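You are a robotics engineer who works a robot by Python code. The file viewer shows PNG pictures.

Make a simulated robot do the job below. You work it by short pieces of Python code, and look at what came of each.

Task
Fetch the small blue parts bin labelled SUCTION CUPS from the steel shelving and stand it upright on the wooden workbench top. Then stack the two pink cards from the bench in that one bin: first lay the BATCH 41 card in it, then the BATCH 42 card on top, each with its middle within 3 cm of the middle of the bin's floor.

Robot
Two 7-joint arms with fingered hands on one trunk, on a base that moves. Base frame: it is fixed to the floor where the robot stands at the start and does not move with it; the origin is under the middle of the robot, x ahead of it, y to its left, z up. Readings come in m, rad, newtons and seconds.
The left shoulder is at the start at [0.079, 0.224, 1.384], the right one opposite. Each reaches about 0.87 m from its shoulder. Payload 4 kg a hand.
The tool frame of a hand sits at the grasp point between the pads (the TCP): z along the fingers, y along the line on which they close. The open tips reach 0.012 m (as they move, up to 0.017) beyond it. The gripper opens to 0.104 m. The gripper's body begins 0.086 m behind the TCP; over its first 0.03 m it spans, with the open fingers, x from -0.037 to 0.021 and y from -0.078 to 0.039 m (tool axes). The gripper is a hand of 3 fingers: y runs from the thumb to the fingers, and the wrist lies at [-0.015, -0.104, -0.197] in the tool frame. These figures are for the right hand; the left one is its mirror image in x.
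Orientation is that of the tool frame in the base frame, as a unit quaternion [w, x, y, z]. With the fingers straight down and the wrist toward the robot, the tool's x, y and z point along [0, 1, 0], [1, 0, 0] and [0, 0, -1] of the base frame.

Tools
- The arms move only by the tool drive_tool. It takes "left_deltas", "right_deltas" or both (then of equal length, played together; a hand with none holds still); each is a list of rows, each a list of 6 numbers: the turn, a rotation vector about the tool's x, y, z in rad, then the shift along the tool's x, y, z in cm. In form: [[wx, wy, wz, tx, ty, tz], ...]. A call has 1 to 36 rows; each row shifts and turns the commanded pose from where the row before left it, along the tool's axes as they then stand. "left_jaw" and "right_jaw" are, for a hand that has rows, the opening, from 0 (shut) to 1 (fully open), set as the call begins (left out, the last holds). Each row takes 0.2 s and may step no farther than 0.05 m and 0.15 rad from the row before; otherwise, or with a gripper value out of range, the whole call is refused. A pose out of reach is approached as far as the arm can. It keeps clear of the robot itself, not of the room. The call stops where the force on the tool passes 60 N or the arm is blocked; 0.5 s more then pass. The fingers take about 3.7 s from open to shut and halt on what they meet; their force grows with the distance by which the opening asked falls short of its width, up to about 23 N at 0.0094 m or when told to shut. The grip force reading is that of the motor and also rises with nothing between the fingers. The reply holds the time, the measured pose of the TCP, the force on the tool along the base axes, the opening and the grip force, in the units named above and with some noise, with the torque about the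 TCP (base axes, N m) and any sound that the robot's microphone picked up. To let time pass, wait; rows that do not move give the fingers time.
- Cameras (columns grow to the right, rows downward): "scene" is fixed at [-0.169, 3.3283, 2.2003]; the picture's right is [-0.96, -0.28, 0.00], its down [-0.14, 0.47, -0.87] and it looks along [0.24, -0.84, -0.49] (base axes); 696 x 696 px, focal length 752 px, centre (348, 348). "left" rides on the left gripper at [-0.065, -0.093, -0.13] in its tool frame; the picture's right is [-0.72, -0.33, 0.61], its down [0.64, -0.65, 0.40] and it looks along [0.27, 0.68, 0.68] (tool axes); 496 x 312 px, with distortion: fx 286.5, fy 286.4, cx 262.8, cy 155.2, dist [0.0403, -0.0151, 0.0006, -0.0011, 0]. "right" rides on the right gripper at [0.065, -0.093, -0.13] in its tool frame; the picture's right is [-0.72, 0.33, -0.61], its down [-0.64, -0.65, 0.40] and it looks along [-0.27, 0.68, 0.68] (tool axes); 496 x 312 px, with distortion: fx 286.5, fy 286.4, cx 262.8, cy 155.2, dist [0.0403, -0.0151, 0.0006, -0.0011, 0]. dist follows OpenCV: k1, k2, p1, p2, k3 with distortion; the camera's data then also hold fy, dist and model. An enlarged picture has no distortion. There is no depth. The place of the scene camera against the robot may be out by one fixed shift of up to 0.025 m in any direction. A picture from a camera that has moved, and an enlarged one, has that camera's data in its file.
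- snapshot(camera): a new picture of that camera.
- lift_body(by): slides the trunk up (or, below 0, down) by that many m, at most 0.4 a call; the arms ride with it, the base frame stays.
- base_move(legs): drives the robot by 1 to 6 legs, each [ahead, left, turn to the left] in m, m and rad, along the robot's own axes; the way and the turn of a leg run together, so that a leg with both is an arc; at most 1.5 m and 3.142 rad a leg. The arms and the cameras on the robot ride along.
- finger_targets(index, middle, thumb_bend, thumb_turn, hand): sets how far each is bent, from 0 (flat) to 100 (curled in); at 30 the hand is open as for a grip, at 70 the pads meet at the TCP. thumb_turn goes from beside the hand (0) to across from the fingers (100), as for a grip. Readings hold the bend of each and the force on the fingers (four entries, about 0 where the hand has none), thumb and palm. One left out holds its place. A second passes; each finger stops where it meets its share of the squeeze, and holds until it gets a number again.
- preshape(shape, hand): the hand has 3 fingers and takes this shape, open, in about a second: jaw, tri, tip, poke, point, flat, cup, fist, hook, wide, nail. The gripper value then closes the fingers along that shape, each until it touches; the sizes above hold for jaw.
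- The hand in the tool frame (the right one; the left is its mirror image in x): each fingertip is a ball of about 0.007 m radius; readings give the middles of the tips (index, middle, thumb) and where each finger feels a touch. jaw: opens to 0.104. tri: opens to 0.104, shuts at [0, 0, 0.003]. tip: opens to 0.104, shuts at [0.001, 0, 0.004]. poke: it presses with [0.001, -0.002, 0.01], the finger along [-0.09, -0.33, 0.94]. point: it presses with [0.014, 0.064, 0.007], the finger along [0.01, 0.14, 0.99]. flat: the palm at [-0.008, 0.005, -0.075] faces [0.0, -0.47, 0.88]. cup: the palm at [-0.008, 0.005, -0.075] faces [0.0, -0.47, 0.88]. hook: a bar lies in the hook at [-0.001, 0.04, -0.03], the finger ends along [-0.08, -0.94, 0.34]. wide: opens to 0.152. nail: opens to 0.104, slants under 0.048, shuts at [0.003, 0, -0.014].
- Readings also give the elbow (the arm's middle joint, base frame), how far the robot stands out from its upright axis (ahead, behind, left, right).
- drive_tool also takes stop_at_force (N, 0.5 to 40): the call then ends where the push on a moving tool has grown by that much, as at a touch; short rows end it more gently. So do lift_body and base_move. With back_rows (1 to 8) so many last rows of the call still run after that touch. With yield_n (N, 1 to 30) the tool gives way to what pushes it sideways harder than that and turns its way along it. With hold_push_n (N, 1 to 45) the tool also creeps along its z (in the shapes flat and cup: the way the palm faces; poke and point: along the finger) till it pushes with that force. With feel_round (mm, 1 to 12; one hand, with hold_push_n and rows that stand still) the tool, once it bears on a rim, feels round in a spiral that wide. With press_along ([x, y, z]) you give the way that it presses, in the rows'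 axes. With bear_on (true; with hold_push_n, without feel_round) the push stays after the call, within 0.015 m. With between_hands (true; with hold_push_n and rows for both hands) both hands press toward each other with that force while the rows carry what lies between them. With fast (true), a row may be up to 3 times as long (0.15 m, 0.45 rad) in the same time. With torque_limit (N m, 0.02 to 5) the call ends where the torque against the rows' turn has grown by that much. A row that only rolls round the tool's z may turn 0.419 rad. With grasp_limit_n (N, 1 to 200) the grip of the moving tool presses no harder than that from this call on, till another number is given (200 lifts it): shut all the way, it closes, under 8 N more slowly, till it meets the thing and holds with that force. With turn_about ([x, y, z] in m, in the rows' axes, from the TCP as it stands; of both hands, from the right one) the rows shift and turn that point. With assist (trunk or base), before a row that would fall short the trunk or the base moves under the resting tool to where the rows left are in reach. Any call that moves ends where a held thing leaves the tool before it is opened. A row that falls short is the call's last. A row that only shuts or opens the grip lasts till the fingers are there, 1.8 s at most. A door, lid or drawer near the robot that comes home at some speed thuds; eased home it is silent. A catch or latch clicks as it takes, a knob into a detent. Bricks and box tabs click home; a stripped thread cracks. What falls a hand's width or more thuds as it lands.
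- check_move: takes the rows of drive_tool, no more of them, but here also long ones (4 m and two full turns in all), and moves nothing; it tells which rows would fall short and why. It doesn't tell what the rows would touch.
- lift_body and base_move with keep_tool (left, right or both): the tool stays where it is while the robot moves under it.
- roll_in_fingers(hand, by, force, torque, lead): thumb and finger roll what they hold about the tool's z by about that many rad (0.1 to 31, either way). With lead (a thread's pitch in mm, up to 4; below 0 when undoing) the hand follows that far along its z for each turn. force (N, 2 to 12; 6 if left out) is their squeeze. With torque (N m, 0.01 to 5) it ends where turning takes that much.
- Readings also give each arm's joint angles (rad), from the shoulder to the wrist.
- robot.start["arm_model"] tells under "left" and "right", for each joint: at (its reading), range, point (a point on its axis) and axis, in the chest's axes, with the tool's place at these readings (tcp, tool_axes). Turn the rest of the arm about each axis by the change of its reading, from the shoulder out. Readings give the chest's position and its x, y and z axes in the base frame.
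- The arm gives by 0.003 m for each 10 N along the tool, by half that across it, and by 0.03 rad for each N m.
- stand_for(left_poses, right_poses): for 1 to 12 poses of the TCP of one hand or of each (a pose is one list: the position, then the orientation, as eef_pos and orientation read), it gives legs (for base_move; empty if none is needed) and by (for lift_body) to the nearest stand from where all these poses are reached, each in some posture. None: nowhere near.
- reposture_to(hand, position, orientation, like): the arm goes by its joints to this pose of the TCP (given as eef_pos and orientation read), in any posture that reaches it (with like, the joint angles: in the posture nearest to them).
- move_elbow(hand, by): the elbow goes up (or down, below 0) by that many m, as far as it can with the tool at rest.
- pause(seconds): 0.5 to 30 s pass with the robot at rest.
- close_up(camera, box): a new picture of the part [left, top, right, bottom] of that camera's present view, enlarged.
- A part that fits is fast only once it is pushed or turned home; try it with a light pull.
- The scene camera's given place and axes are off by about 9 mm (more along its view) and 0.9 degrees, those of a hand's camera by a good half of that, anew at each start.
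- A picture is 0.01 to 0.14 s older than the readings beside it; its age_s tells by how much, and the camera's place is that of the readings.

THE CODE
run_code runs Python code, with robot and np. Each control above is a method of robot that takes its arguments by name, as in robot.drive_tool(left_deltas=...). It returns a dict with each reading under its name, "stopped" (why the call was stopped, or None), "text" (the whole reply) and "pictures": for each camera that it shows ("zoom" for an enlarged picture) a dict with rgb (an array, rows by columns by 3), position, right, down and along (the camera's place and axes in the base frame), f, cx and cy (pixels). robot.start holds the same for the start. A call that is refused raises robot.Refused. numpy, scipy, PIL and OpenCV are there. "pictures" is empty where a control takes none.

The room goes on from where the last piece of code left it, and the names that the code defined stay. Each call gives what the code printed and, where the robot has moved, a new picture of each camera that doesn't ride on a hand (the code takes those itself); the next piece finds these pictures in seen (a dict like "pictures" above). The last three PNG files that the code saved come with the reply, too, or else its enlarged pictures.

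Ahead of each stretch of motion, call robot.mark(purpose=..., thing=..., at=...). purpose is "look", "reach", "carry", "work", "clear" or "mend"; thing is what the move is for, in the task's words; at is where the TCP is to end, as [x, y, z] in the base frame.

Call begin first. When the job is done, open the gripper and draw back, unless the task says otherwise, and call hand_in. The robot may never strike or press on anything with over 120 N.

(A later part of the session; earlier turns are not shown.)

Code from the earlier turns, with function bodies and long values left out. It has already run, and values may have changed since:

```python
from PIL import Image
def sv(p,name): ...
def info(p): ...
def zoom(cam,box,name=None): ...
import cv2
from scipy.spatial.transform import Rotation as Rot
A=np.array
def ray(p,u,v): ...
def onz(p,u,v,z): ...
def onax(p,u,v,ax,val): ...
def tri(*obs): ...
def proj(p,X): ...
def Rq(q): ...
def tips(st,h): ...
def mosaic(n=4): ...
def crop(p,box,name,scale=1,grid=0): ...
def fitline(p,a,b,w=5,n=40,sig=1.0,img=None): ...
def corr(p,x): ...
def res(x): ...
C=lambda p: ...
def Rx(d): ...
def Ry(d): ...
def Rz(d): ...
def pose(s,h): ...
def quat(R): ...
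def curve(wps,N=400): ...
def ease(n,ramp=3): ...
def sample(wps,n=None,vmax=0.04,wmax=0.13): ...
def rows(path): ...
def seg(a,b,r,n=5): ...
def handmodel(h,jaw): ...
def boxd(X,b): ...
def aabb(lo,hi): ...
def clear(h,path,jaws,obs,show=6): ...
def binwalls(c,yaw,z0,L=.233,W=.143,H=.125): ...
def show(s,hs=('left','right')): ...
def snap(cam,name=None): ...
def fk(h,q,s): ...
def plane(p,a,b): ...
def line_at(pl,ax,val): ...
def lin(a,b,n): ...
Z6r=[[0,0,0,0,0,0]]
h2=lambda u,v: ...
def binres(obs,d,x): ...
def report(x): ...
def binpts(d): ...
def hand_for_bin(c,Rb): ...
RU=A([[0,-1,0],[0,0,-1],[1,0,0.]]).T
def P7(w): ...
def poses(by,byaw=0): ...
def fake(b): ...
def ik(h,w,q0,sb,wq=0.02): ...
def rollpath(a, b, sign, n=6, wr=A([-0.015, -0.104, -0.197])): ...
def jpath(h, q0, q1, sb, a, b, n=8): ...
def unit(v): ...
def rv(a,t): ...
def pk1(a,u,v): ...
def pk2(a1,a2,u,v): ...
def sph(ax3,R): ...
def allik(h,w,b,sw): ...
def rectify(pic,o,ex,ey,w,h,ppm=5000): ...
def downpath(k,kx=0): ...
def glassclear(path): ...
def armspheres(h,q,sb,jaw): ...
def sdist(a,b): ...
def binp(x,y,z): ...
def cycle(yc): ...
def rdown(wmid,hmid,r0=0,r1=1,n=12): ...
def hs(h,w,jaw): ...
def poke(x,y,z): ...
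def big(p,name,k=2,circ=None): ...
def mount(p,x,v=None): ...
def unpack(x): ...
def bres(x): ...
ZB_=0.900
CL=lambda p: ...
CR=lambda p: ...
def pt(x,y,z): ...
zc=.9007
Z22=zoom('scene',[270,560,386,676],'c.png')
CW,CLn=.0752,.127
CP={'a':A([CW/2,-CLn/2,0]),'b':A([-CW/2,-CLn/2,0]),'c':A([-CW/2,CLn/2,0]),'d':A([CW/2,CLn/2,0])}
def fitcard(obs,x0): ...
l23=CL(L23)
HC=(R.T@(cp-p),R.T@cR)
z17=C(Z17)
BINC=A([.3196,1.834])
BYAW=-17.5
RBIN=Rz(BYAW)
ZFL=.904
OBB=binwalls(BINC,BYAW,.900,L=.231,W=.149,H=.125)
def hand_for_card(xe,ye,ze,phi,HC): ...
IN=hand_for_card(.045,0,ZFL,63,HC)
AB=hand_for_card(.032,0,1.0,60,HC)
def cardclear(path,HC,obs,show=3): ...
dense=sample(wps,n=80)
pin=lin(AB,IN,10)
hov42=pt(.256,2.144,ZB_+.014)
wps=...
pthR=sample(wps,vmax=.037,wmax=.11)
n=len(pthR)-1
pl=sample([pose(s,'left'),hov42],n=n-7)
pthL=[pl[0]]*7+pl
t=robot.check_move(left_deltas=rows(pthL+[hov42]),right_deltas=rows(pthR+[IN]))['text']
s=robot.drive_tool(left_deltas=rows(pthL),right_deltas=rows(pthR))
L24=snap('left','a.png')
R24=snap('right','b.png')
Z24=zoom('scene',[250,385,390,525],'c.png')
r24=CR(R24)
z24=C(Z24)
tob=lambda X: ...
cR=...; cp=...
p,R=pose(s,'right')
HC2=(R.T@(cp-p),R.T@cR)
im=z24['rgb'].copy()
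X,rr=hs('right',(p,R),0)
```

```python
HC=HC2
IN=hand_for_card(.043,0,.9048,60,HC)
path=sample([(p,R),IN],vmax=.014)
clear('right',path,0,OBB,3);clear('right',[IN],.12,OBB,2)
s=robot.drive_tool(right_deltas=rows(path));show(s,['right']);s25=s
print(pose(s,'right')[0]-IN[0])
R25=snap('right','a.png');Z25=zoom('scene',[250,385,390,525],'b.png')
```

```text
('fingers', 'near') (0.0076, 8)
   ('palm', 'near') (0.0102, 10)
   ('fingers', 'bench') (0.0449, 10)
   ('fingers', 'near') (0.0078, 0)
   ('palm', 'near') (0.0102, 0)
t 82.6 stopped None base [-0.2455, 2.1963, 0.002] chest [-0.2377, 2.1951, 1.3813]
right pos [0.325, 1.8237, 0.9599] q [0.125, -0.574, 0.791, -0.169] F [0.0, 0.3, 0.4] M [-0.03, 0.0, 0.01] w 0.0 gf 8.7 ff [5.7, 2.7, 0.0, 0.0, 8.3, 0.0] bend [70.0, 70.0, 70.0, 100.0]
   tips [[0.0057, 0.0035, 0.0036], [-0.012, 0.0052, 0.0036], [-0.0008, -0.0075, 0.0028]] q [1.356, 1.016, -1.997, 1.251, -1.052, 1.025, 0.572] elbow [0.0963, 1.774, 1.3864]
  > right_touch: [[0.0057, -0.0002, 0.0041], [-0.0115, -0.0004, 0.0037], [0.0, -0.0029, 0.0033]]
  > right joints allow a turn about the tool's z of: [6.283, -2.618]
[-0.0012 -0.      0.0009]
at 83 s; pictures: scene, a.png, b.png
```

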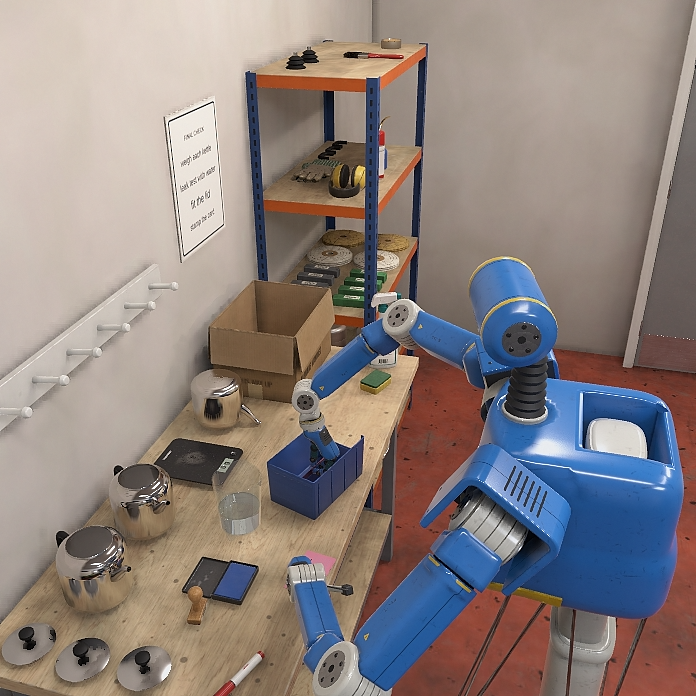

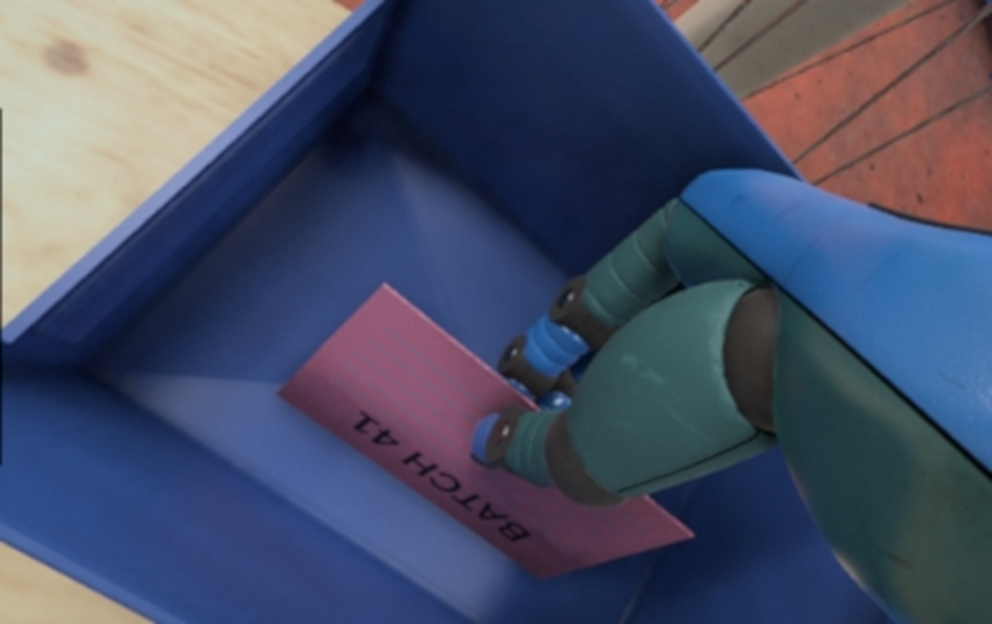

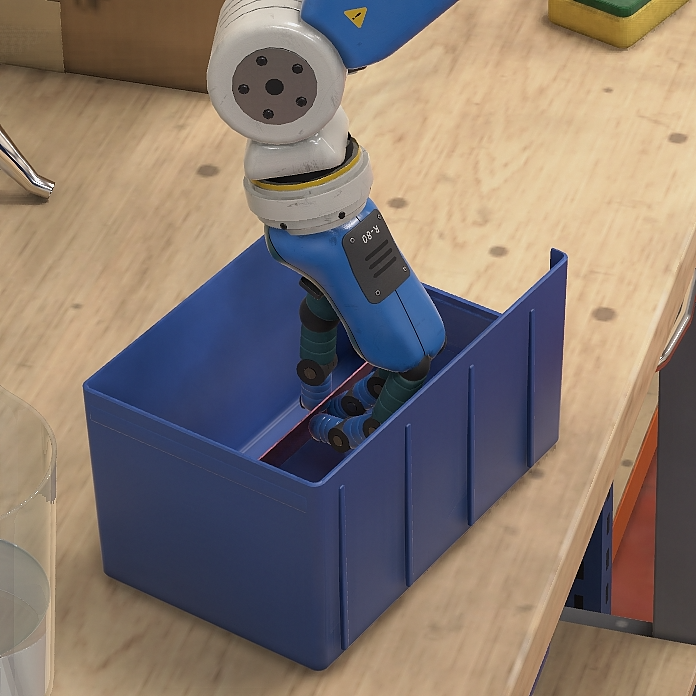

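```python
p,R=pose(s,'right');pb=tob(p);print(pb)
pitch=lambda d,R:RBIN@Ry(d)@RBIN.T@R
W1=(binp(pb[0]-.013,pb[1],pb[2]+.010),pitch(12,R))
OUT=(binp(pb[0]-.016,pb[1]+.005,1.06),pitch(0,R))
pa=sample([(p,R),W1,(binp(pb[0]-.013,pb[1],pb[2]+.04),pitch(11,R)),OUT],n=300)
fp,fr=curve([(p,R),W1,(binp(pb[0]-.013,pb[1],pb[2]+.04),pitch(11,R)),OUT])
v=A([.3,.6,.7,.7,.7,.7,.8,1,1.4,1.8,1.8,1.4,.6]);tt=np.clip(np.r_[0,np.cumsum(v)/v.sum()],0,1)
path=list(zip(fp(tt),fr(tt).as_matrix()))
clear('right',pa,.17,OBB,3);print(A([tob(w[0]) for w in path]).round(3))
t=robot.check_move(right_deltas=rows(path))['text'];print(t);assert t.startswith('every')
robot.mark(purpose='clear',thing='BATCH 41 card',at=OUT[0].tolist())
s=robot.drive_tool(right_deltas=Z6r+rows(path),right_jaw=0.17);show(s,['right']);s26=s
R26=snap('right','a.png');Z26=zoom('scene',[250,385,390,525],'b.png')
```

```text
[ 0.0082 -0.0082  0.9599]
   ('fingers', 'near') (0.0054, 27)
   ('palm', 'near') (0.0087, 23)
   ('thumb', 'far') (0.0386, 1)
[[ 0.008 -0.008  0.96 ]
 [ 0.007 -0.008  0.96 ]
 [ 0.004 -0.008  0.96 ]
 [ 0.001 -0.008  0.961]
 [-0.001 -0.008  0.963]
 [-0.003 -0.008  0.964]
 [-0.004 -0.008  0.967]
 [-0.005 -0.008  0.97 ]
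 [-0.005 -0.008  0.981]
 [-0.005 -0.008  1.003]
 [-0.005 -0.007  1.024]
 [-0.006 -0.006  1.043]
 [-0.007 -0.004  1.055]
 [-0.008 -0.003  1.06 ]]
every row is in reach
right fingertips at the last pose, as now bent (base frame): [[0.308, 1.829, 1.055], [0.313, 1.846, 1.054], [0.32, 1.831, 1.061]]
t 86.7 stopped None base [-0.2455, 2.1963, 0.002] chest [-0.2377, 2.1952, 1.3812]
right pos [0.3114, 1.8345, 1.0601] q [0.123, -0.575, 0.791, -0.167] F [0.0, 0.1, 0.2] M [-0.03, -0.01, 0.0] w 0.0176 gf 0.1 ff [0.1, 0.0, 0.0, 0.0, 0.1, 0.0] bend [63.0, 63.0, 63.0, 100.0]
   tips [[0.0059, 0.0162, 0.0037], [-0.0114, 0.0155, 0.004], [0.0005, -0.0172, 0.0026]] q [1.571, 1.183, -2.019, 1.494, -1.063, 1.138, 0.677] elbow [0.0688, 1.7534, 1.4584]
  > right joints allow a turn about the tool's z of: [4.887, -2.618]
at 87 s; pictures: scene, a.png, b.png
```

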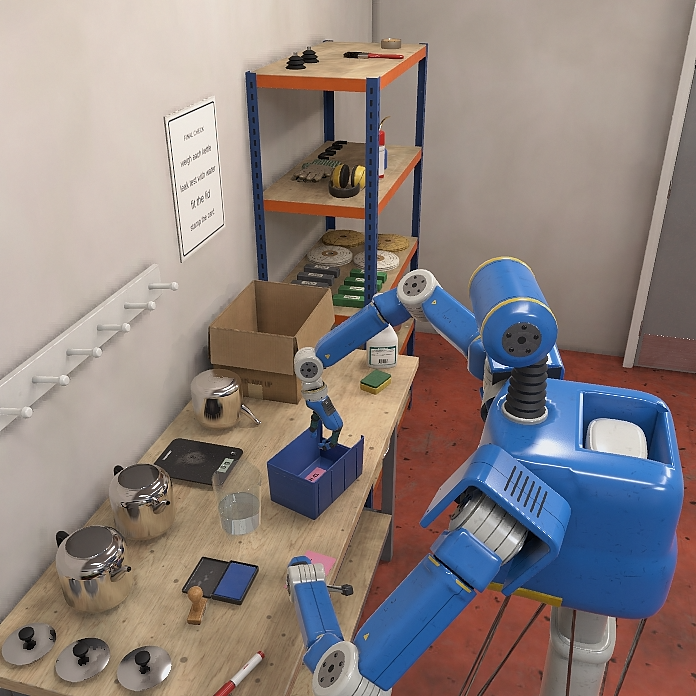

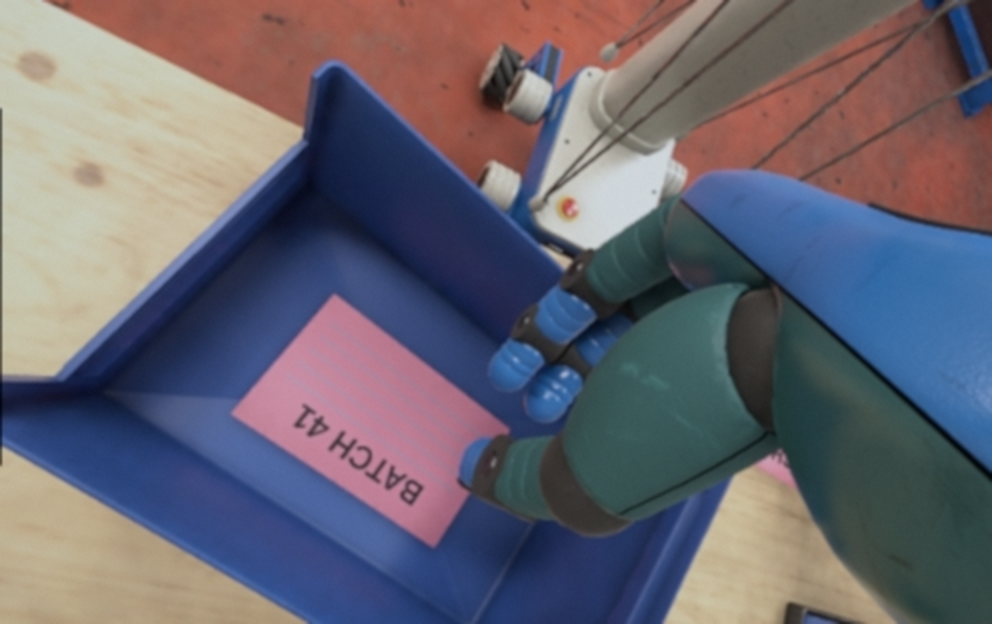

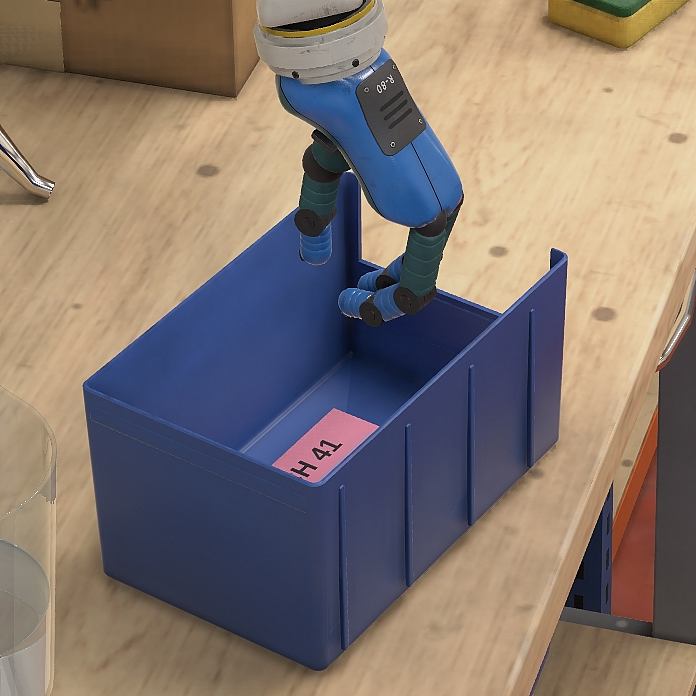

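```python
r26=CR(R26);z26=C(Z26)
cp,cR=fitcard([(r26,'a',h2(231,413)),(r26,'b',h2(334,294)),(r26,'c',h2(510,430)),(r26,'d',h2(433,548)),(z26,'a',(333,408))],np.r_[binp(0,0,.905),0,0,-.3])
print('41 in bin',tob(cp),[tob(cp+cR@v) for v in CP.values()]);C41=(cp,cR)
print('42 now',[onz(CL(L24),*h2(*uv),zc) for uv in[(533,174),(674,104),(613,404)]],tips(s,'left')[0])
p,R=pose(s,'right')
PP2=(A([.115,2.125,.915]),Rz(-4)@RU)
G42=(A([.1735,2.138,.8997]),Rz(-5)@RU)
for nm,wps in {'a':[(p,R),(binp(-.07,.05,1.085),Rz(-13)@Ry(47)@RU),(A([.16,2.03,1.03]),Rz(-6)@Ry(20)@RU),PP2],
               'b':[(p,R),(binp(-.06,.07,1.085),Rz(-12)@Ry(50)@RU),(A([.185,2.07,1.02]),Rz(-3)@Ry(25)@RU),(A([.125,2.13,.925]),Rz(0)@Ry(3)@RU)]}.items():
    pthR=sample(wps,vmax=.04,wmax=.13);print(nm,len(pthR))
    clear('right',sample(wps,n=80),.2,OBB,3)
    print(robot.check_move(right_deltas=rows(pthR+[G42]+cycle(2.138)[1:]))['text'])
```

```text
card [0.3256 1.8328 0.9067] [-16.9831   1.3909  -1.6361] res mm [-0.3  1.   0.   0.3 -0.1  0.5  0.4 -0.4  1.5  0. ]
41 in bin [0.0061 0.0007 0.9067] [array([ 0.0443, -0.0624,  0.9076]), array([-0.0309, -0.0631,  0.9094]), array([-0.0321,  0.0638,  0.9058]), array([0.0431, 0.0645, 0.904 ])]
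42 now [array([0.272 , 2.0697, 0.9007]), array([0.1964, 2.0775, 0.9007]), array([0.2115, 2.2032, 0.9007])] [0.2549 2.143  0.9188]
a 16
   ('fingers', 'near') (0.0318, 7)
   ('fingers', 'back') (0.0534, 27)
   ('fingers', 'bench') (0.0589, 76)
every row is in reach
right fingertips at the last pose, as now bent (base frame): [[0.297, 1.835, 1.059], [0.302, 1.851, 1.059], [0.326, 1.832, 1.075]]
b 16
   ('fingers', 'near') (0.0335, 6)
   ('fingers', 'back') (0.0367, 27)
   ('fingers', 'bench') (0.0497, 75)
every row is in reach
right fingertips at the last pose, as now bent (base frame): [[0.297, 1.834, 1.059], [0.302, 1.851, 1.059], [0.326, 1.832, 1.075]]
at 87 s; pictures: scene
```

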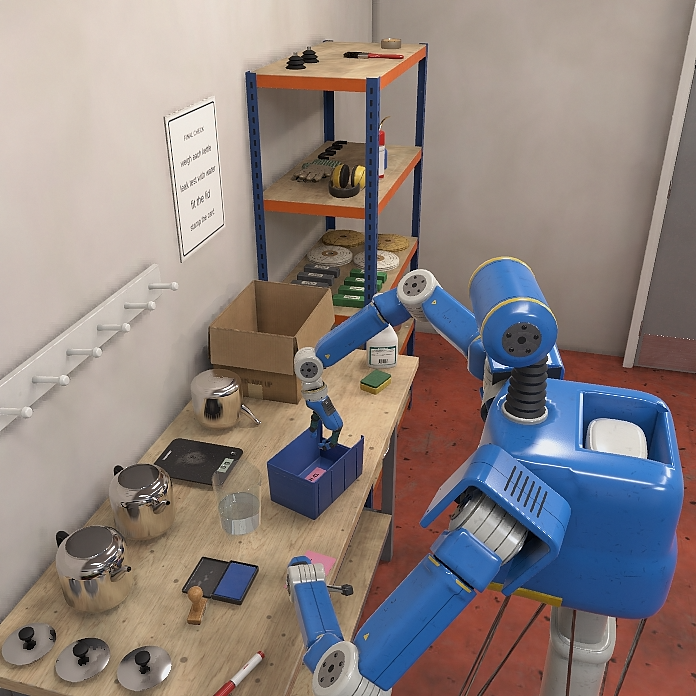

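```python
p,R=pose(s,'left')
mid=(p+[0,0,-.006],R);end=(p+[0,0,-.017],R)
robot.mark(purpose='reach',thing='BATCH 42 card',at=(p+[0,0,-.011]).tolist())
s=robot.drive_tool(left_deltas=rows(lin((p,R),mid,2))+rows(lin(mid,end,6)),stop_at_force=1.5);show(s,['left'])
print(tips(s,'left')[0])
if s['stopped'] and tips(s,'left')[0][2]<.9105:
    p,R=pose(s,'left')
    end=(p+[-.043,0,0],R)
    path=sample([(p,R),end],vmax=.008)
    robot.mark(purpose='work',thing='BATCH 42 card',at=end[0].tolist())
    s=robot.drive_tool(left_deltas=Z6r*2+rows(path),hold_push_n=2.5,bear_on=True);show(s,['left']);s27=s
    print(tips(s,'left')[0])
    L27=snap('left','a.png');Z27=zoom('scene',[270,520,386,636],'b.png')
```

```text
t 88.7 stopped stopped in row 7 (left hand): the force on the tool changed by as much as was asked; the commanded pose now lies on the row's line, as far along as the tool got base [-0.2455, 2.1963, 0.002] chest [-0.2379, 2.1952, 1.3812]
left pos [0.2372, 2.2055, 0.8958] q [0.087, 0.962, 0.257, 0.024] F [-0.2, 0.7, 1.9] M [-0.08, -0.05, 0.01] w 0.0 gf 0.1 ff [1.5, 0.1, 0.0, 0.0, 0.1, 0.0] bend [28.0, 100.0, 99.0, 87.0]
   tips [[-0.014, 0.0633, 0.0001], [0.0091, -0.0073, -0.0573], [-0.0188, 0.031, -0.0273]] q [0.559, 0.702, -1.155, 1.7, 0.764, -0.487, 0.052] elbow [0.0135, 2.5918, 1.1761]
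  > left_touch: [[-0.0144, 0.0624, 0.0056], -, -]
  > left joints allow a turn about the tool's z of: [0.175, -1.571]
  > stopped in row 7 (left hand): the force on the tool changed by as much as was asked; the commanded pose now lies on the row's line, as far along as the tool got
[0.2561 2.1445 0.9071]
t 91.2 stopped None base [-0.2455, 2.1963, 0.002] chest [-0.2383, 2.1953, 1.3812]
left pos [0.1944, 2.203, 0.8954] q [0.09, 0.961, 0.26, 0.025] F [0.9, -0.6, 4.6] M [-0.26, -0.07, 0.07] w 0.0 gf 0.0 ff [4.5, 0.1, 0.0, 0.0, 0.0, 0.0] bend [27.0, 100.0, 99.0, 87.0]
   tips [[-0.0144, 0.0639, 0.0008], [0.0091, -0.0073, -0.0573], [-0.0188, 0.031, -0.0273]] q [0.435, 0.71, -1.11, 1.819, 0.611, -0.543, 0.12] elbow [-0.0225, 2.5977, 1.155]
  > left_still pressing with: 2.5
  > left_touch: [[-0.0136, 0.0629, 0.0052], -, -]
  > left joints allow a turn about the tool's z of: [0.349, -1.222]
[0.2137 2.1414 0.9065]
at 91 s; pictures: scene, a.png, b.png
```

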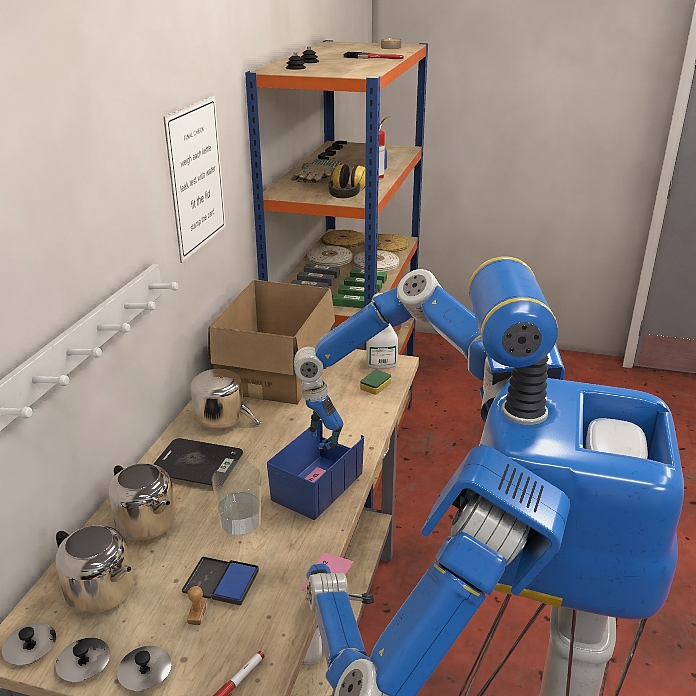

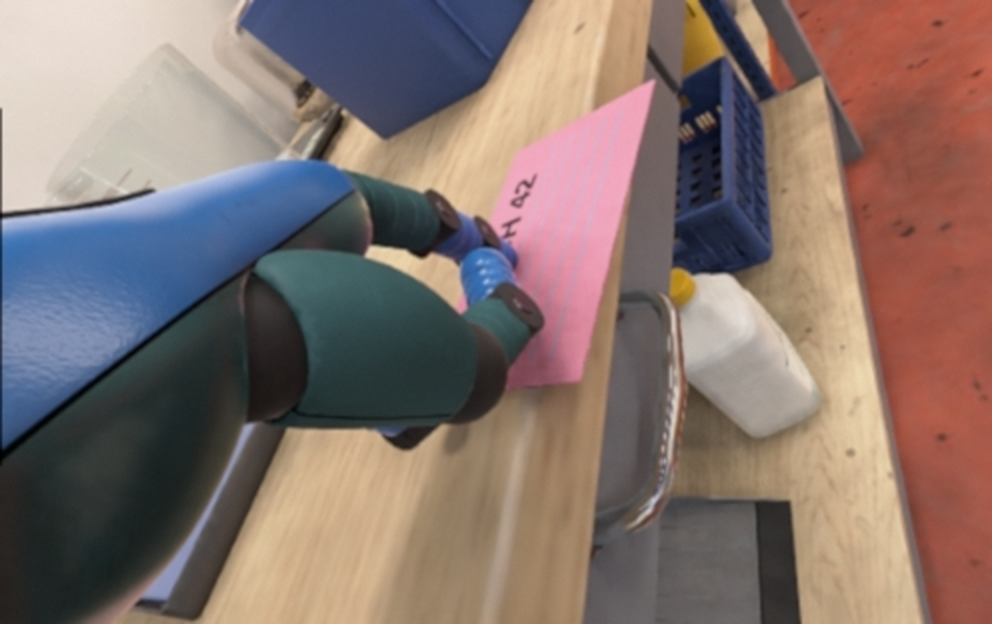

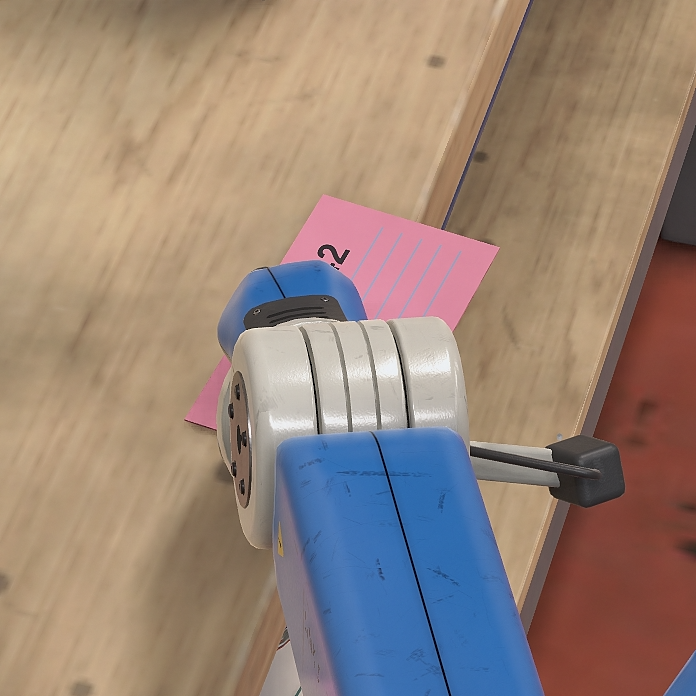

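```python
l27=CL(L27);z27=C(Z27)
cp,cR=fitcard([(l27,'a',h2(518,151)),(l27,'b',h2(656,78)),(l27,'c',h2(580,381)),(z27,'a',(324,194)),(z27,'b',(501,247)),(z27,'d',(184,420))],[.2,2.133,.9007,0,0,-.12])
print([cp+cR@v for v in CP.values()])
ne=cp+cR@A([-CW/2,0,0]);print('near edge mid',ne)
G42=(A([.173,ne[1]-.002,.9000]),Rz(-6.5)@RU)
PP2=(A([.135,G42[0][1]+.001,.9035]),G42[1])
p,R=pose(s,'right')
wps=[(p,R),(binp(-.07,.05,1.085),Rz(-13)@Ry(47)@RU),(A([.165,2.03,1.025]),Rz(-7)@Ry(20)@RU),(A([.128,2.118,.925]),Rz(-6.5)@Ry(2)@RU),PP2]
pthR=sample(wps,vmax=.036,wmax=.12);print(len(pthR))
clear('right',sample(wps,n=80),.2,OBB,3)
LS=armspheres('left',A(s['left_joint angles']),s,.9)
print(A([sdist(LS,hs('right',w,.2)) for w in pthR+[G42]]).round(3))
print(robot.check_move(right_deltas=rows(pthR+[G42]+cycle(2.136)[1:]))['text'])
```

```text
card [0.2027 2.1283 0.8978] [-7.6517  0.0904 -0.8408] res mm [ 0.1  0.1 -0.7  0.6 -0.1  0.1  0.9 -0.2 -0.5 -0.   0.6  0. ]
[array([0.2315, 2.0604, 0.8987]), array([0.1569, 2.0704, 0.8988]), array([0.1739, 2.1962, 0.897 ]), array([0.2484, 2.1862, 0.8969])]
near edge mid [0.1654 2.1333 0.8979]
18
   ('fingers', 'near') (0.0321, 7)
   ('fingers', 'bench') (0.0395, 80)
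   ('thumb', 'bench') (0.0481, 80)
[0.301 0.298 0.29  0.276 0.258 0.239 0.217 0.195 0.17  0.147 0.126 0.106 0.087 0.073 0.069 0.067 0.061 0.059 0.024]
every row is in reach
right fingertips at the last pose, as now bent (base frame): [[0.297, 1.835, 1.058], [0.302, 1.851, 1.058], [0.326, 1.832, 1.075]]
at 91 s; pictures: scene
```

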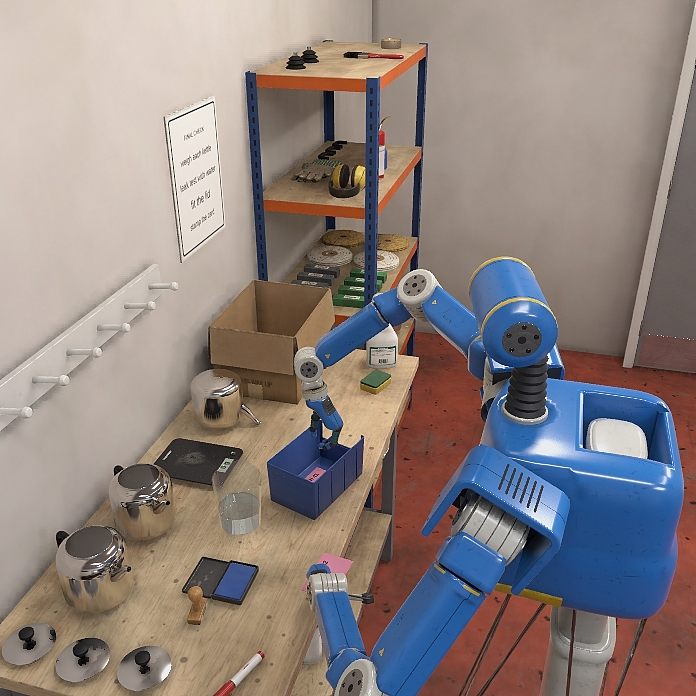

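```python
G42=(A([.173,2.135,.9000]),Rz(-6.5)@RU);PP2=(A([.135,2.135,.9035]),G42[1]);wps[-1]=PP2
pthR=sample(wps,vmax=.036,wmax=.12)
clear('right',sample(wps,n=80),.2,{'card':(A([.201,2.132,.9005]),A([CW/2,CLn/2,.001]),Rz(-7.6))},2)
robot.mark(purpose='reach',thing='BATCH 42 card',at=G42[0].tolist())
s=robot.drive_tool(right_deltas=rows(pthR),right_jaw=0.2)
p,R=pose(s,'right');er=Rot.from_matrix(R@PP2[1].T).as_rotvec();print(p-PP2[0],er);show(s,['right'])
if s['stopped'] is None and np.linalg.norm(p-PP2[0])<.005 and np.linalg.norm(er)<.03:
    path=sample([(p,R),(A([.15,2.135,.9005]),G42[1]),G42],n=5)
    s=robot.drive_tool(right_deltas=rows(path));show(s)
    print(pose(s,'right')[0]-G42[0],tips(s,'right'))
s28=s;L28=snap('left','a.png');R28=snap('right','b.png')
```

```text
('fingers', 'card') (0.0168, 78)
   ('thumb', 'card') (0.0242, 80)
[-0.0001 -0.0013 -0.0037] [-0.0009  0.0011  0.0024]
t 95.8 stopped None base [-0.2455, 2.1963, 0.002] chest [-0.2389, 2.1979, 1.3828]
right pos [0.1349, 2.1337, 0.8998] q [-0.471, 0.472, -0.527, 0.527] F [0.5, -0.9, -0.2] M [0.0, 0.01, 0.01] w 0.0204 gf 0.1 ff [0.1, 0.0, 0.0, 0.1, 0.0, 0.1] bend [62.0, 62.0, 62.0, 100.0]
   tips [[0.0056, 0.0169, 0.0045], [-0.0108, 0.0183, 0.0033], [-0.0005, -0.0177, 0.0027]] q [1.166, 0.051, -2.377, 1.805, -2.864, 1.726, 2.777] elbow [0.118, 2.0293, 1.2304]
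  > left_still pressing with: 2.5
  > left_touch: [[-0.014, 0.0616, 0.0049], -, -]
  > right joints allow a turn about the tool's z of: [0.0, -1.047]
t 97.1 stopped None base [-0.2455, 2.1963, 0.002] chest [-0.2388, 2.198, 1.3829]
left pos [0.1927, 2.2055, 0.8968] q [0.088, 0.962, 0.258, 0.024] F [0.4, 1.1, 3.0] M [-0.17, -0.04, 0.01] w 0.0961 gf 0.1 ff [2.7, 0.1, 0.0, 0.0, 0.0, 0.0] bend [29.0, 100.0, 99.0, 87.0]
   tips [[-0.0134, 0.0613, 0.0], [0.0091, -0.0073, -0.0573], [-0.0188, 0.031, -0.0273]] q [0.436, 0.714, -1.112, 1.824, 0.614, -0.548, 0.119] elbow [-0.0206, 2.6017, 1.1589]
right pos [0.1751, 2.1368, 0.9014] q [-0.471, 0.471, -0.527, 0.528] F [0.0, 0.0, 0.2] M [0.0, 0.01, 0.0] w 0.0204 gf 0.0 ff [0.0, 0.0, 0.1, 0.1, 0.0, 0.0] bend [62.0, 62.0, 62.0, 100.0]
   tips [[0.0056, 0.0169, 0.0045], [-0.0108, 0.0183, 0.0033], [-0.0005, -0.0177, 0.0027]] q [1.211, 0.091, -2.353, 1.758, -2.862, 1.628, 2.735] elbow [0.1292, 2.0199, 1.245]
  > left_still pressing with: 2.5
  > left_touch: [[-0.0135, 0.0618, 0.0049], -, -]
  > right joints allow a turn about the tool's z of: [0.0, -1.047]
[0.0021 0.0018 0.0014] [[0.179  2.1307 0.8845]
 [0.1796 2.1471 0.8831]
 [0.1778 2.137  0.9191]]
at 97 s; pictures: scene, a.png, b.png
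```

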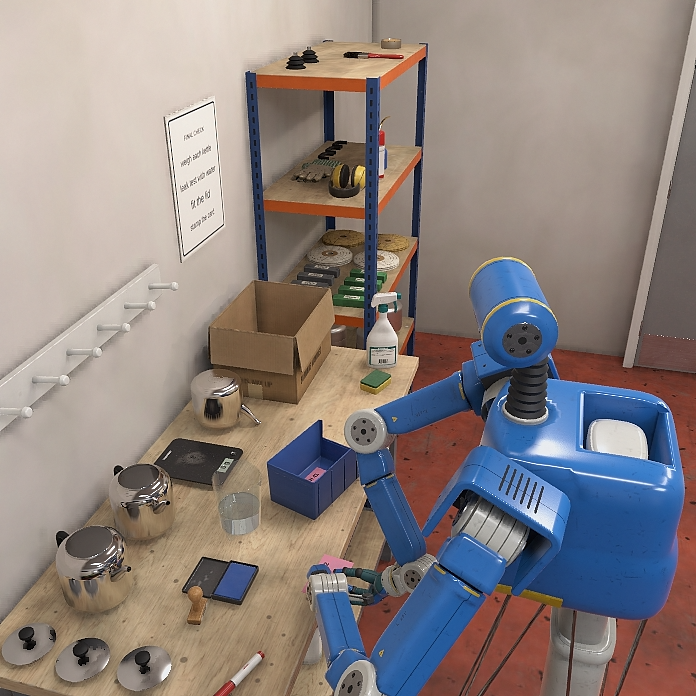

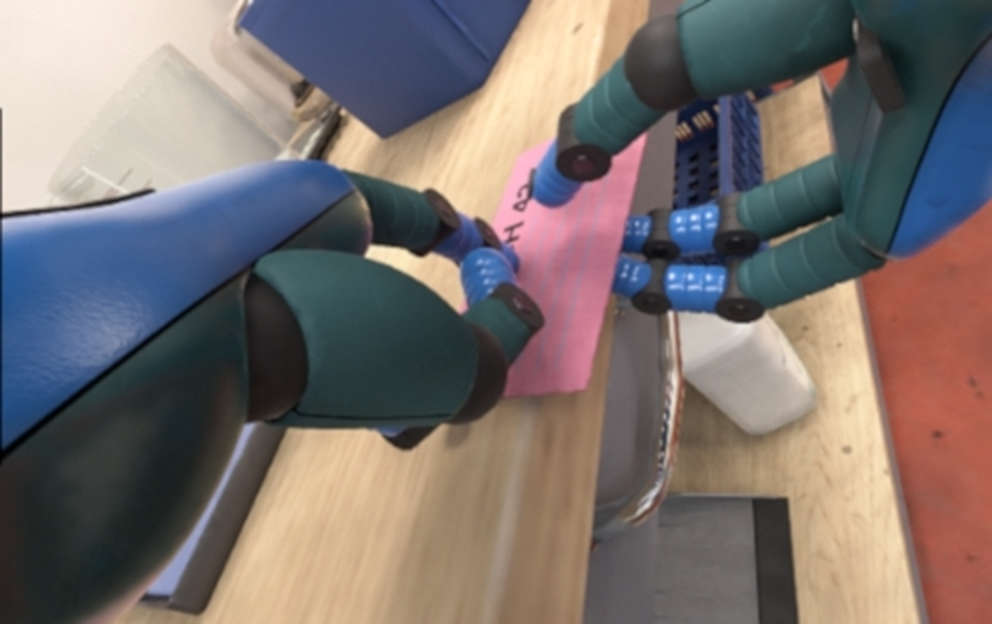

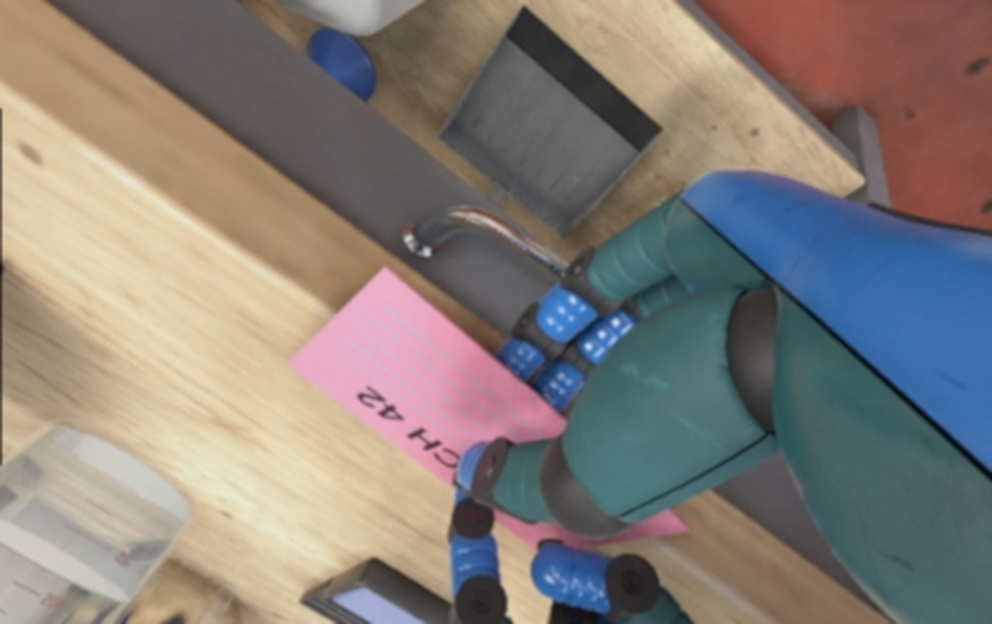

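```python
s=robot.drive_tool(right_deltas=[[0,0,0,0,.1,-.1]]+Z6r*5,right_jaw=0.0,grasp_limit_n=9);show(s);s29=s
ff=s['right_finger forces']
R29=snap('right','c.png')
if ff[4]>4 and ff[0]+ff[1]>4:
    p,R=pose(s,'left')
    up=(p+[.01,.07,.10],R)
    robot.mark(purpose='clear',thing='BATCH 42 card',at=up[0].tolist())
    s=robot.drive_tool(left_deltas=rows(sample([(p,R),(p+[.001,.003,.018],R),up],vmax=.025)));show(s);s30=s
    L30=snap('left','a.png');R30=snap('right','b.png')
```

```text
t 98.8 stopped None base [-0.2455, 2.1962, 0.002] chest [-0.2386, 2.1978, 1.3829]
left pos [0.1944, 2.2056, 0.8967] q [0.088, 0.962, 0.258, 0.024] F [-0.2, -0.2, 1.9] M [-0.11, 0.0, 0.07] w 0.0 gf 0.1 ff [2.2, 0.1, 0.1, 0.0, 0.0, 0.0] bend [28.0, 100.0, 99.0, 87.0]
   tips [[-0.0136, 0.0639, -0.0014], [0.0091, -0.0073, -0.0573], [-0.0188, 0.031, -0.0273]] q [0.438, 0.714, -1.112, 1.824, 0.614, -0.55, 0.119] elbow [-0.0206, 2.6017, 1.1589]
right pos [0.1739, 2.1355, 0.8997] q [-0.471, 0.472, -0.527, 0.527] F [0.0, 0.0, 0.7] M [0.06, 0.03, -0.08] w 0.0001 gf 8.9 ff [9.7, 1.1, 0.1, 0.1, 9.8, 0.0] bend [68.0, 71.0, 70.0, 100.0]
   tips [[0.0062, 0.0029, 0.0039], [-0.0111, 0.005, 0.003], [0.0003, -0.0086, 0.0029]] q [1.208, 0.091, -2.356, 1.758, -2.866, 1.628, 2.738] elbow [0.126, 2.0187, 1.2448]
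  > left_mean force: [0.03, 0.69, 2.9]
  > left_still pressing with: 2.5
  > left_touch: [[-0.0148, 0.0632, 0.0047], -, -]
  > right_mean force: [-0.11, -0.18, 0.1]
  > right_touch: [[0.0063, -0.0015, 0.0045], [-0.0117, -0.0015, 0.0027], [0.0, -0.0039, 0.0031]]
  > right joints allow a turn about the tool's z of: [0.0, -1.047]
t 101.6 stopped None base [-0.2455, 2.1963, 0.002] chest [-0.2385, 2.1983, 1.3829]
left pos [0.2026, 2.2713, 0.9952] q [0.088, 0.962, 0.258, 0.023] F [-0.2, -0.2, -0.5] M [0.02, 0.01, 0.02] w 0.0 gf 0.1 ff [0.0, 0.0, 0.0, 0.1, 0.0, 0.0] bend [28.0, 100.0, 99.0, 87.0]
   tips [[-0.0139, 0.0628, -0.0004], [0.0091, -0.0073, -0.0573], [-0.0188, 0.031, -0.0273]] q [0.524, 1.025, -1.031, 2.089, 0.873, -0.595, 0.103] elbow [-0.0188, 2.6689, 1.2389]
right pos [0.174, 2.1357, 0.9] q [-0.471, 0.471, -0.527, 0.528] F [0.2, -0.3, 1.3] M [0.04, 0.01, 0.01] w 0.0001 gf 9.0 ff [8.6, 1.0, 0.0, 0.0, 10.1, 0.0] bend [69.0, 71.0, 69.0, 100.0]
   tips [[0.0062, 0.0029, 0.0039], [-0.0109, 0.0055, 0.0032], [0.0003, -0.0086, 0.0029]] q [1.208, 0.091, -2.356, 1.758, -2.866, 1.628, 2.738] elbow [0.1285, 2.0196, 1.2486]
  > right_touch: [[0.006, -0.0029, 0.0044], [-0.011, -0.0014, 0.0031], [0.0, -0.0033, 0.0036]]
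  > left joints allow a turn about the tool's z of: [4.887, -2.269]
at 102 s; pictures: scene, c.png, a.png, b.png
```

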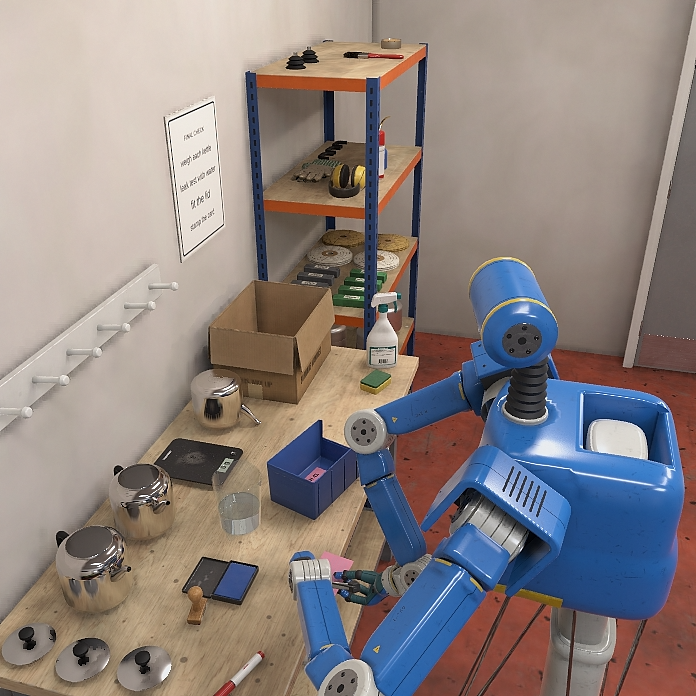

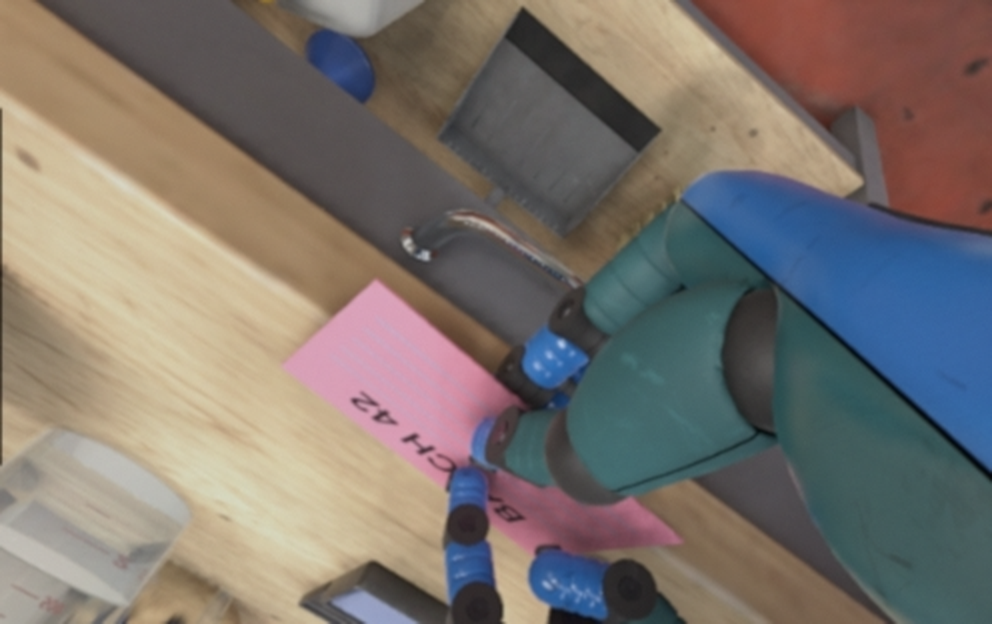

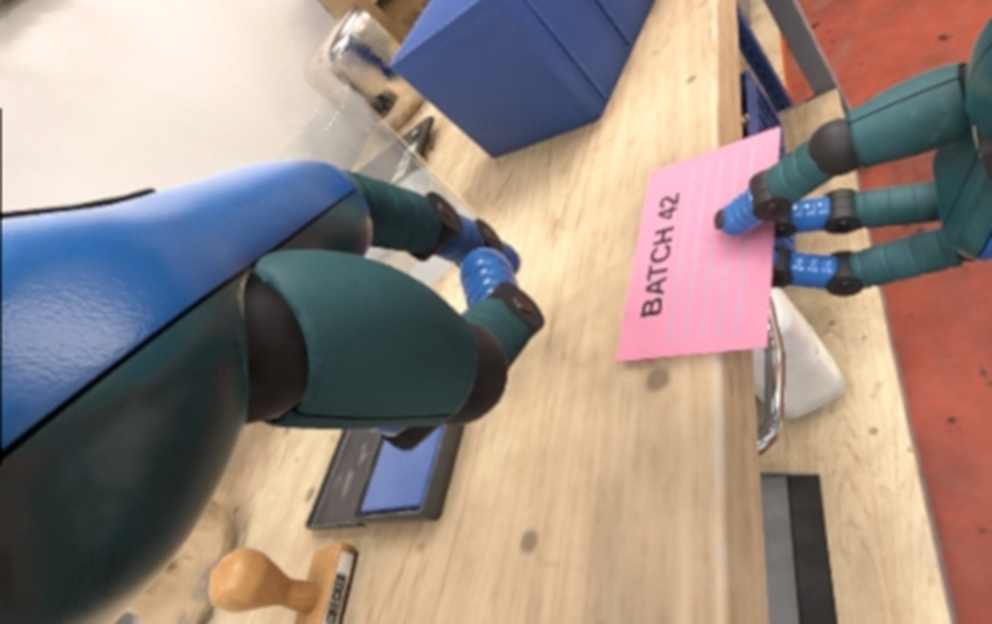

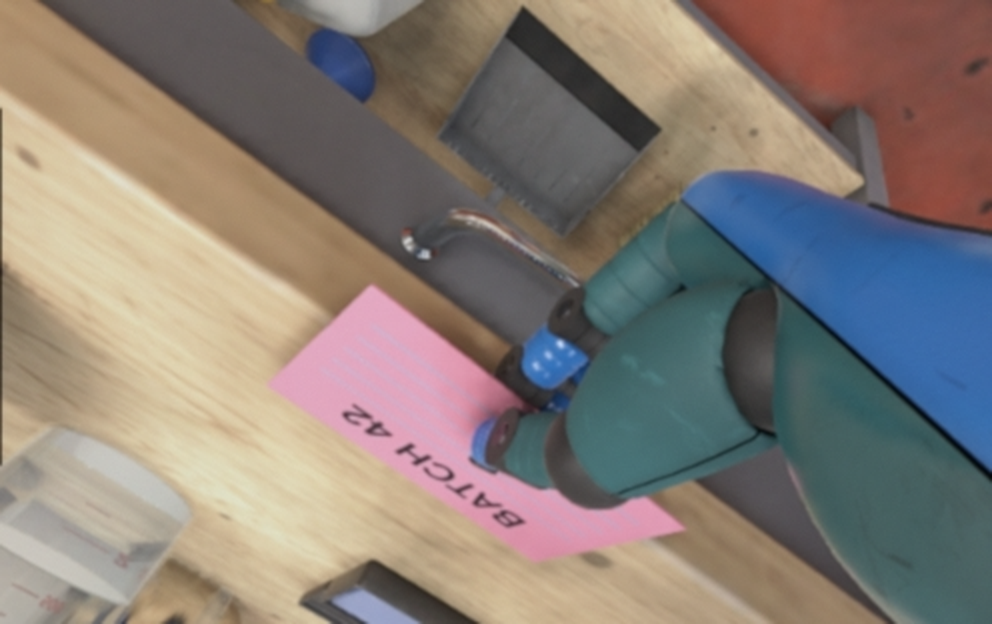

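```python
r30=CR(R30);l30=CL(L30)
cp,cR=fitcard([(r30,'a',h2(269,386)),(r30,'b',h2(371,285)),(r30,'c',h2(686,529)),(r30,'d',h2(535,563)),(l30,'a',h2(651,173)),(l30,'b',h2(780,126)),(l30,'c',h2(767,347)),(l30,'d',h2(616,361))],[.2,2.135,.903,0,0,-.12])
p,R=pose(s,'right');HC=(R.T@(cp-p),R.T@cR);print([(k,(HC[0]+HC[1]@v).round(4)) for k,v in CP.items()])
IN=hand_for_card(.039,0,.906,60,HC2);AB=hand_for_card(.031,0,1.0,60,HC2)
wps=[(p,R),(p+[-.003,-.008,.025],R),(A([.185,2.065,1.025]),Rz(-8)@Ry(20)@RU),(binp(-.035,.10,1.116),Rz(-14)@Ry(48)@RU),hand_for_card(.026,.010,1.04,57,HC2),AB]
pthR=sample(wps,vmax=.035,wmax=.11);dense=sample(wps,n=80)
cardclear(dense,HC,OBB);clear('right',dense,0,OBB,4)
LS=armspheres('left',A(s['left_joint angles']),s,.9)
dl=A([sdist(LS,hs('right',w,0)) for w in pthR]);print(dl.round(3))
t=robot.check_move(right_deltas=rows(pthR+[IN]))['text'];print(t)
```

```text
card [0.2004 2.136  0.904 ] [-7.2598 -2.7814 -2.705 ] res mm [-0.9 -0.1 -0.4  0.4 -0.4  0.5  0.   0.1  0.4 -0.1  0.4  1.   0.4  0.   0.3  0.4]
[('a', array([ 0.0607, -0.0087,  0.0627])), ('b', array([ 0.0597, -0.0051, -0.0124])), ('c', array([-0.0672,  0.0007, -0.0104])), ('d', array([-0.0662, -0.0028,  0.0648]))]
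   card {'near': (np.float64(0.0187), 35), 'far': (np.float64(0.0408), 80), 'back': (np.float64(0.0189), 36), 'front': (np.float64(0.0452), 80), 'bench': (np.float64(0.0004), 0), 'jug': (np.float64(0.0302), 56)}
   ('fingers', 'bench') (0.0029, 0)
   ('thumb', 'bench') (0.0091, 0)
   ('fingers', 'near') (0.0395, 80)
   ('fingers', 'back') (0.0595, 46)
[0.122 0.119 0.114 0.108 0.107 0.113 0.121 0.132 0.144 0.156 0.164 0.178 0.197 0.218 0.24  0.263 0.291 0.318 0.338 0.345 0.345 0.346]
every row is in reach
right fingertips at the last pose, as now bent (base frame): [[0.318, 1.819, 0.957], [0.322, 1.836, 0.956], [0.33, 1.822, 0.963]]
at 102 s; pictures: scene
```

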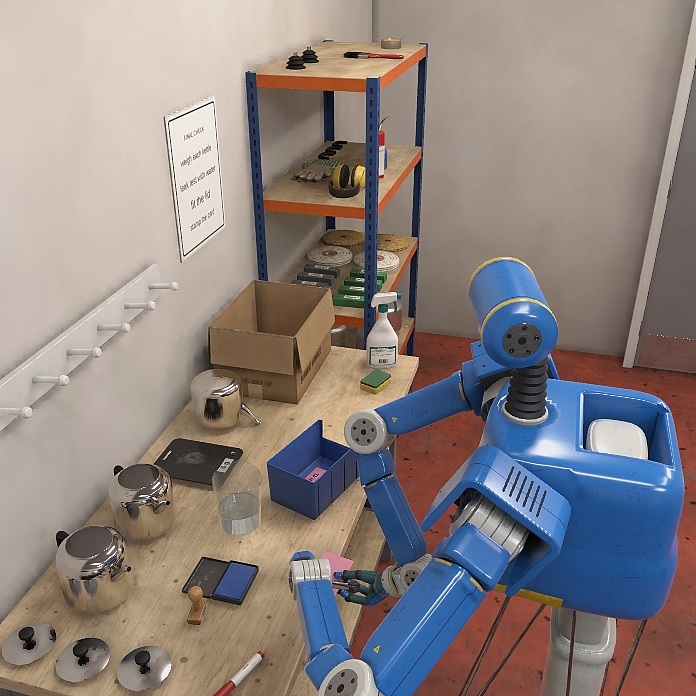

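```python
wps[2]=(A([.184,2.07,1.028]),Rz(-8)@Ry(20)@RU)
pthR=sample(wps,vmax=.035,wmax=.11);cardclear(sample(wps,n=80),HC,OBB)
t=robot.check_move(right_deltas=rows(pthR+[IN]))['text'];assert t.startswith('every')
robot.mark(purpose='carry',thing='BATCH 42 card',at=IN[0].tolist())
s=robot.drive_tool(right_deltas=rows(pthR));show(s,['right']);s31=s
print(pose(s,'right')[0]-AB[0])
R31=snap('right','a.png');Z31=zoom('scene',[250,385,390,525],'b.png')
```

```text
card {'near': (np.float64(0.0215), 36), 'far': (np.float64(0.0408), 80), 'back': (np.float64(0.0218), 36), 'front': (np.float64(0.0452), 80), 'bench': (np.float64(0.0004), 0), 'jug': (np.float64(0.0302), 56)}
t 107.0 stopped None base [-0.2455, 2.1963, 0.002] chest [-0.2381, 2.1951, 1.3833]
right pos [0.313, 1.8262, 1.0555] q [0.124, -0.575, 0.791, -0.17] F [-0.6, 0.4, -0.6] M [0.0, -0.02, 0.01] w 0.0001 gf 9.4 ff [6.8, 2.7, 0.0, 0.0, 9.6, 0.1] bend [68.0, 70.0, 70.0, 100.0]
   tips [[0.0062, 0.0043, 0.0045], [-0.0113, 0.006, 0.0045], [-0.0001, -0.0076, 0.0025]] q [1.606, 1.169, -2.101, 1.477, -1.019, 1.096, 0.635] elbow [0.0738, 1.7555, 1.4623]
  > right_touch: [[0.0063, -0.001, 0.0047], [-0.0123, 0.0003, 0.0024], [0.0021, -0.0021, 0.003]]
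  > right joints allow a turn about the tool's z of: [5.061, -2.618]
[-0.0017 -0.0011  0.0013]
at 107 s; pictures: scene, a.png, b.png
```

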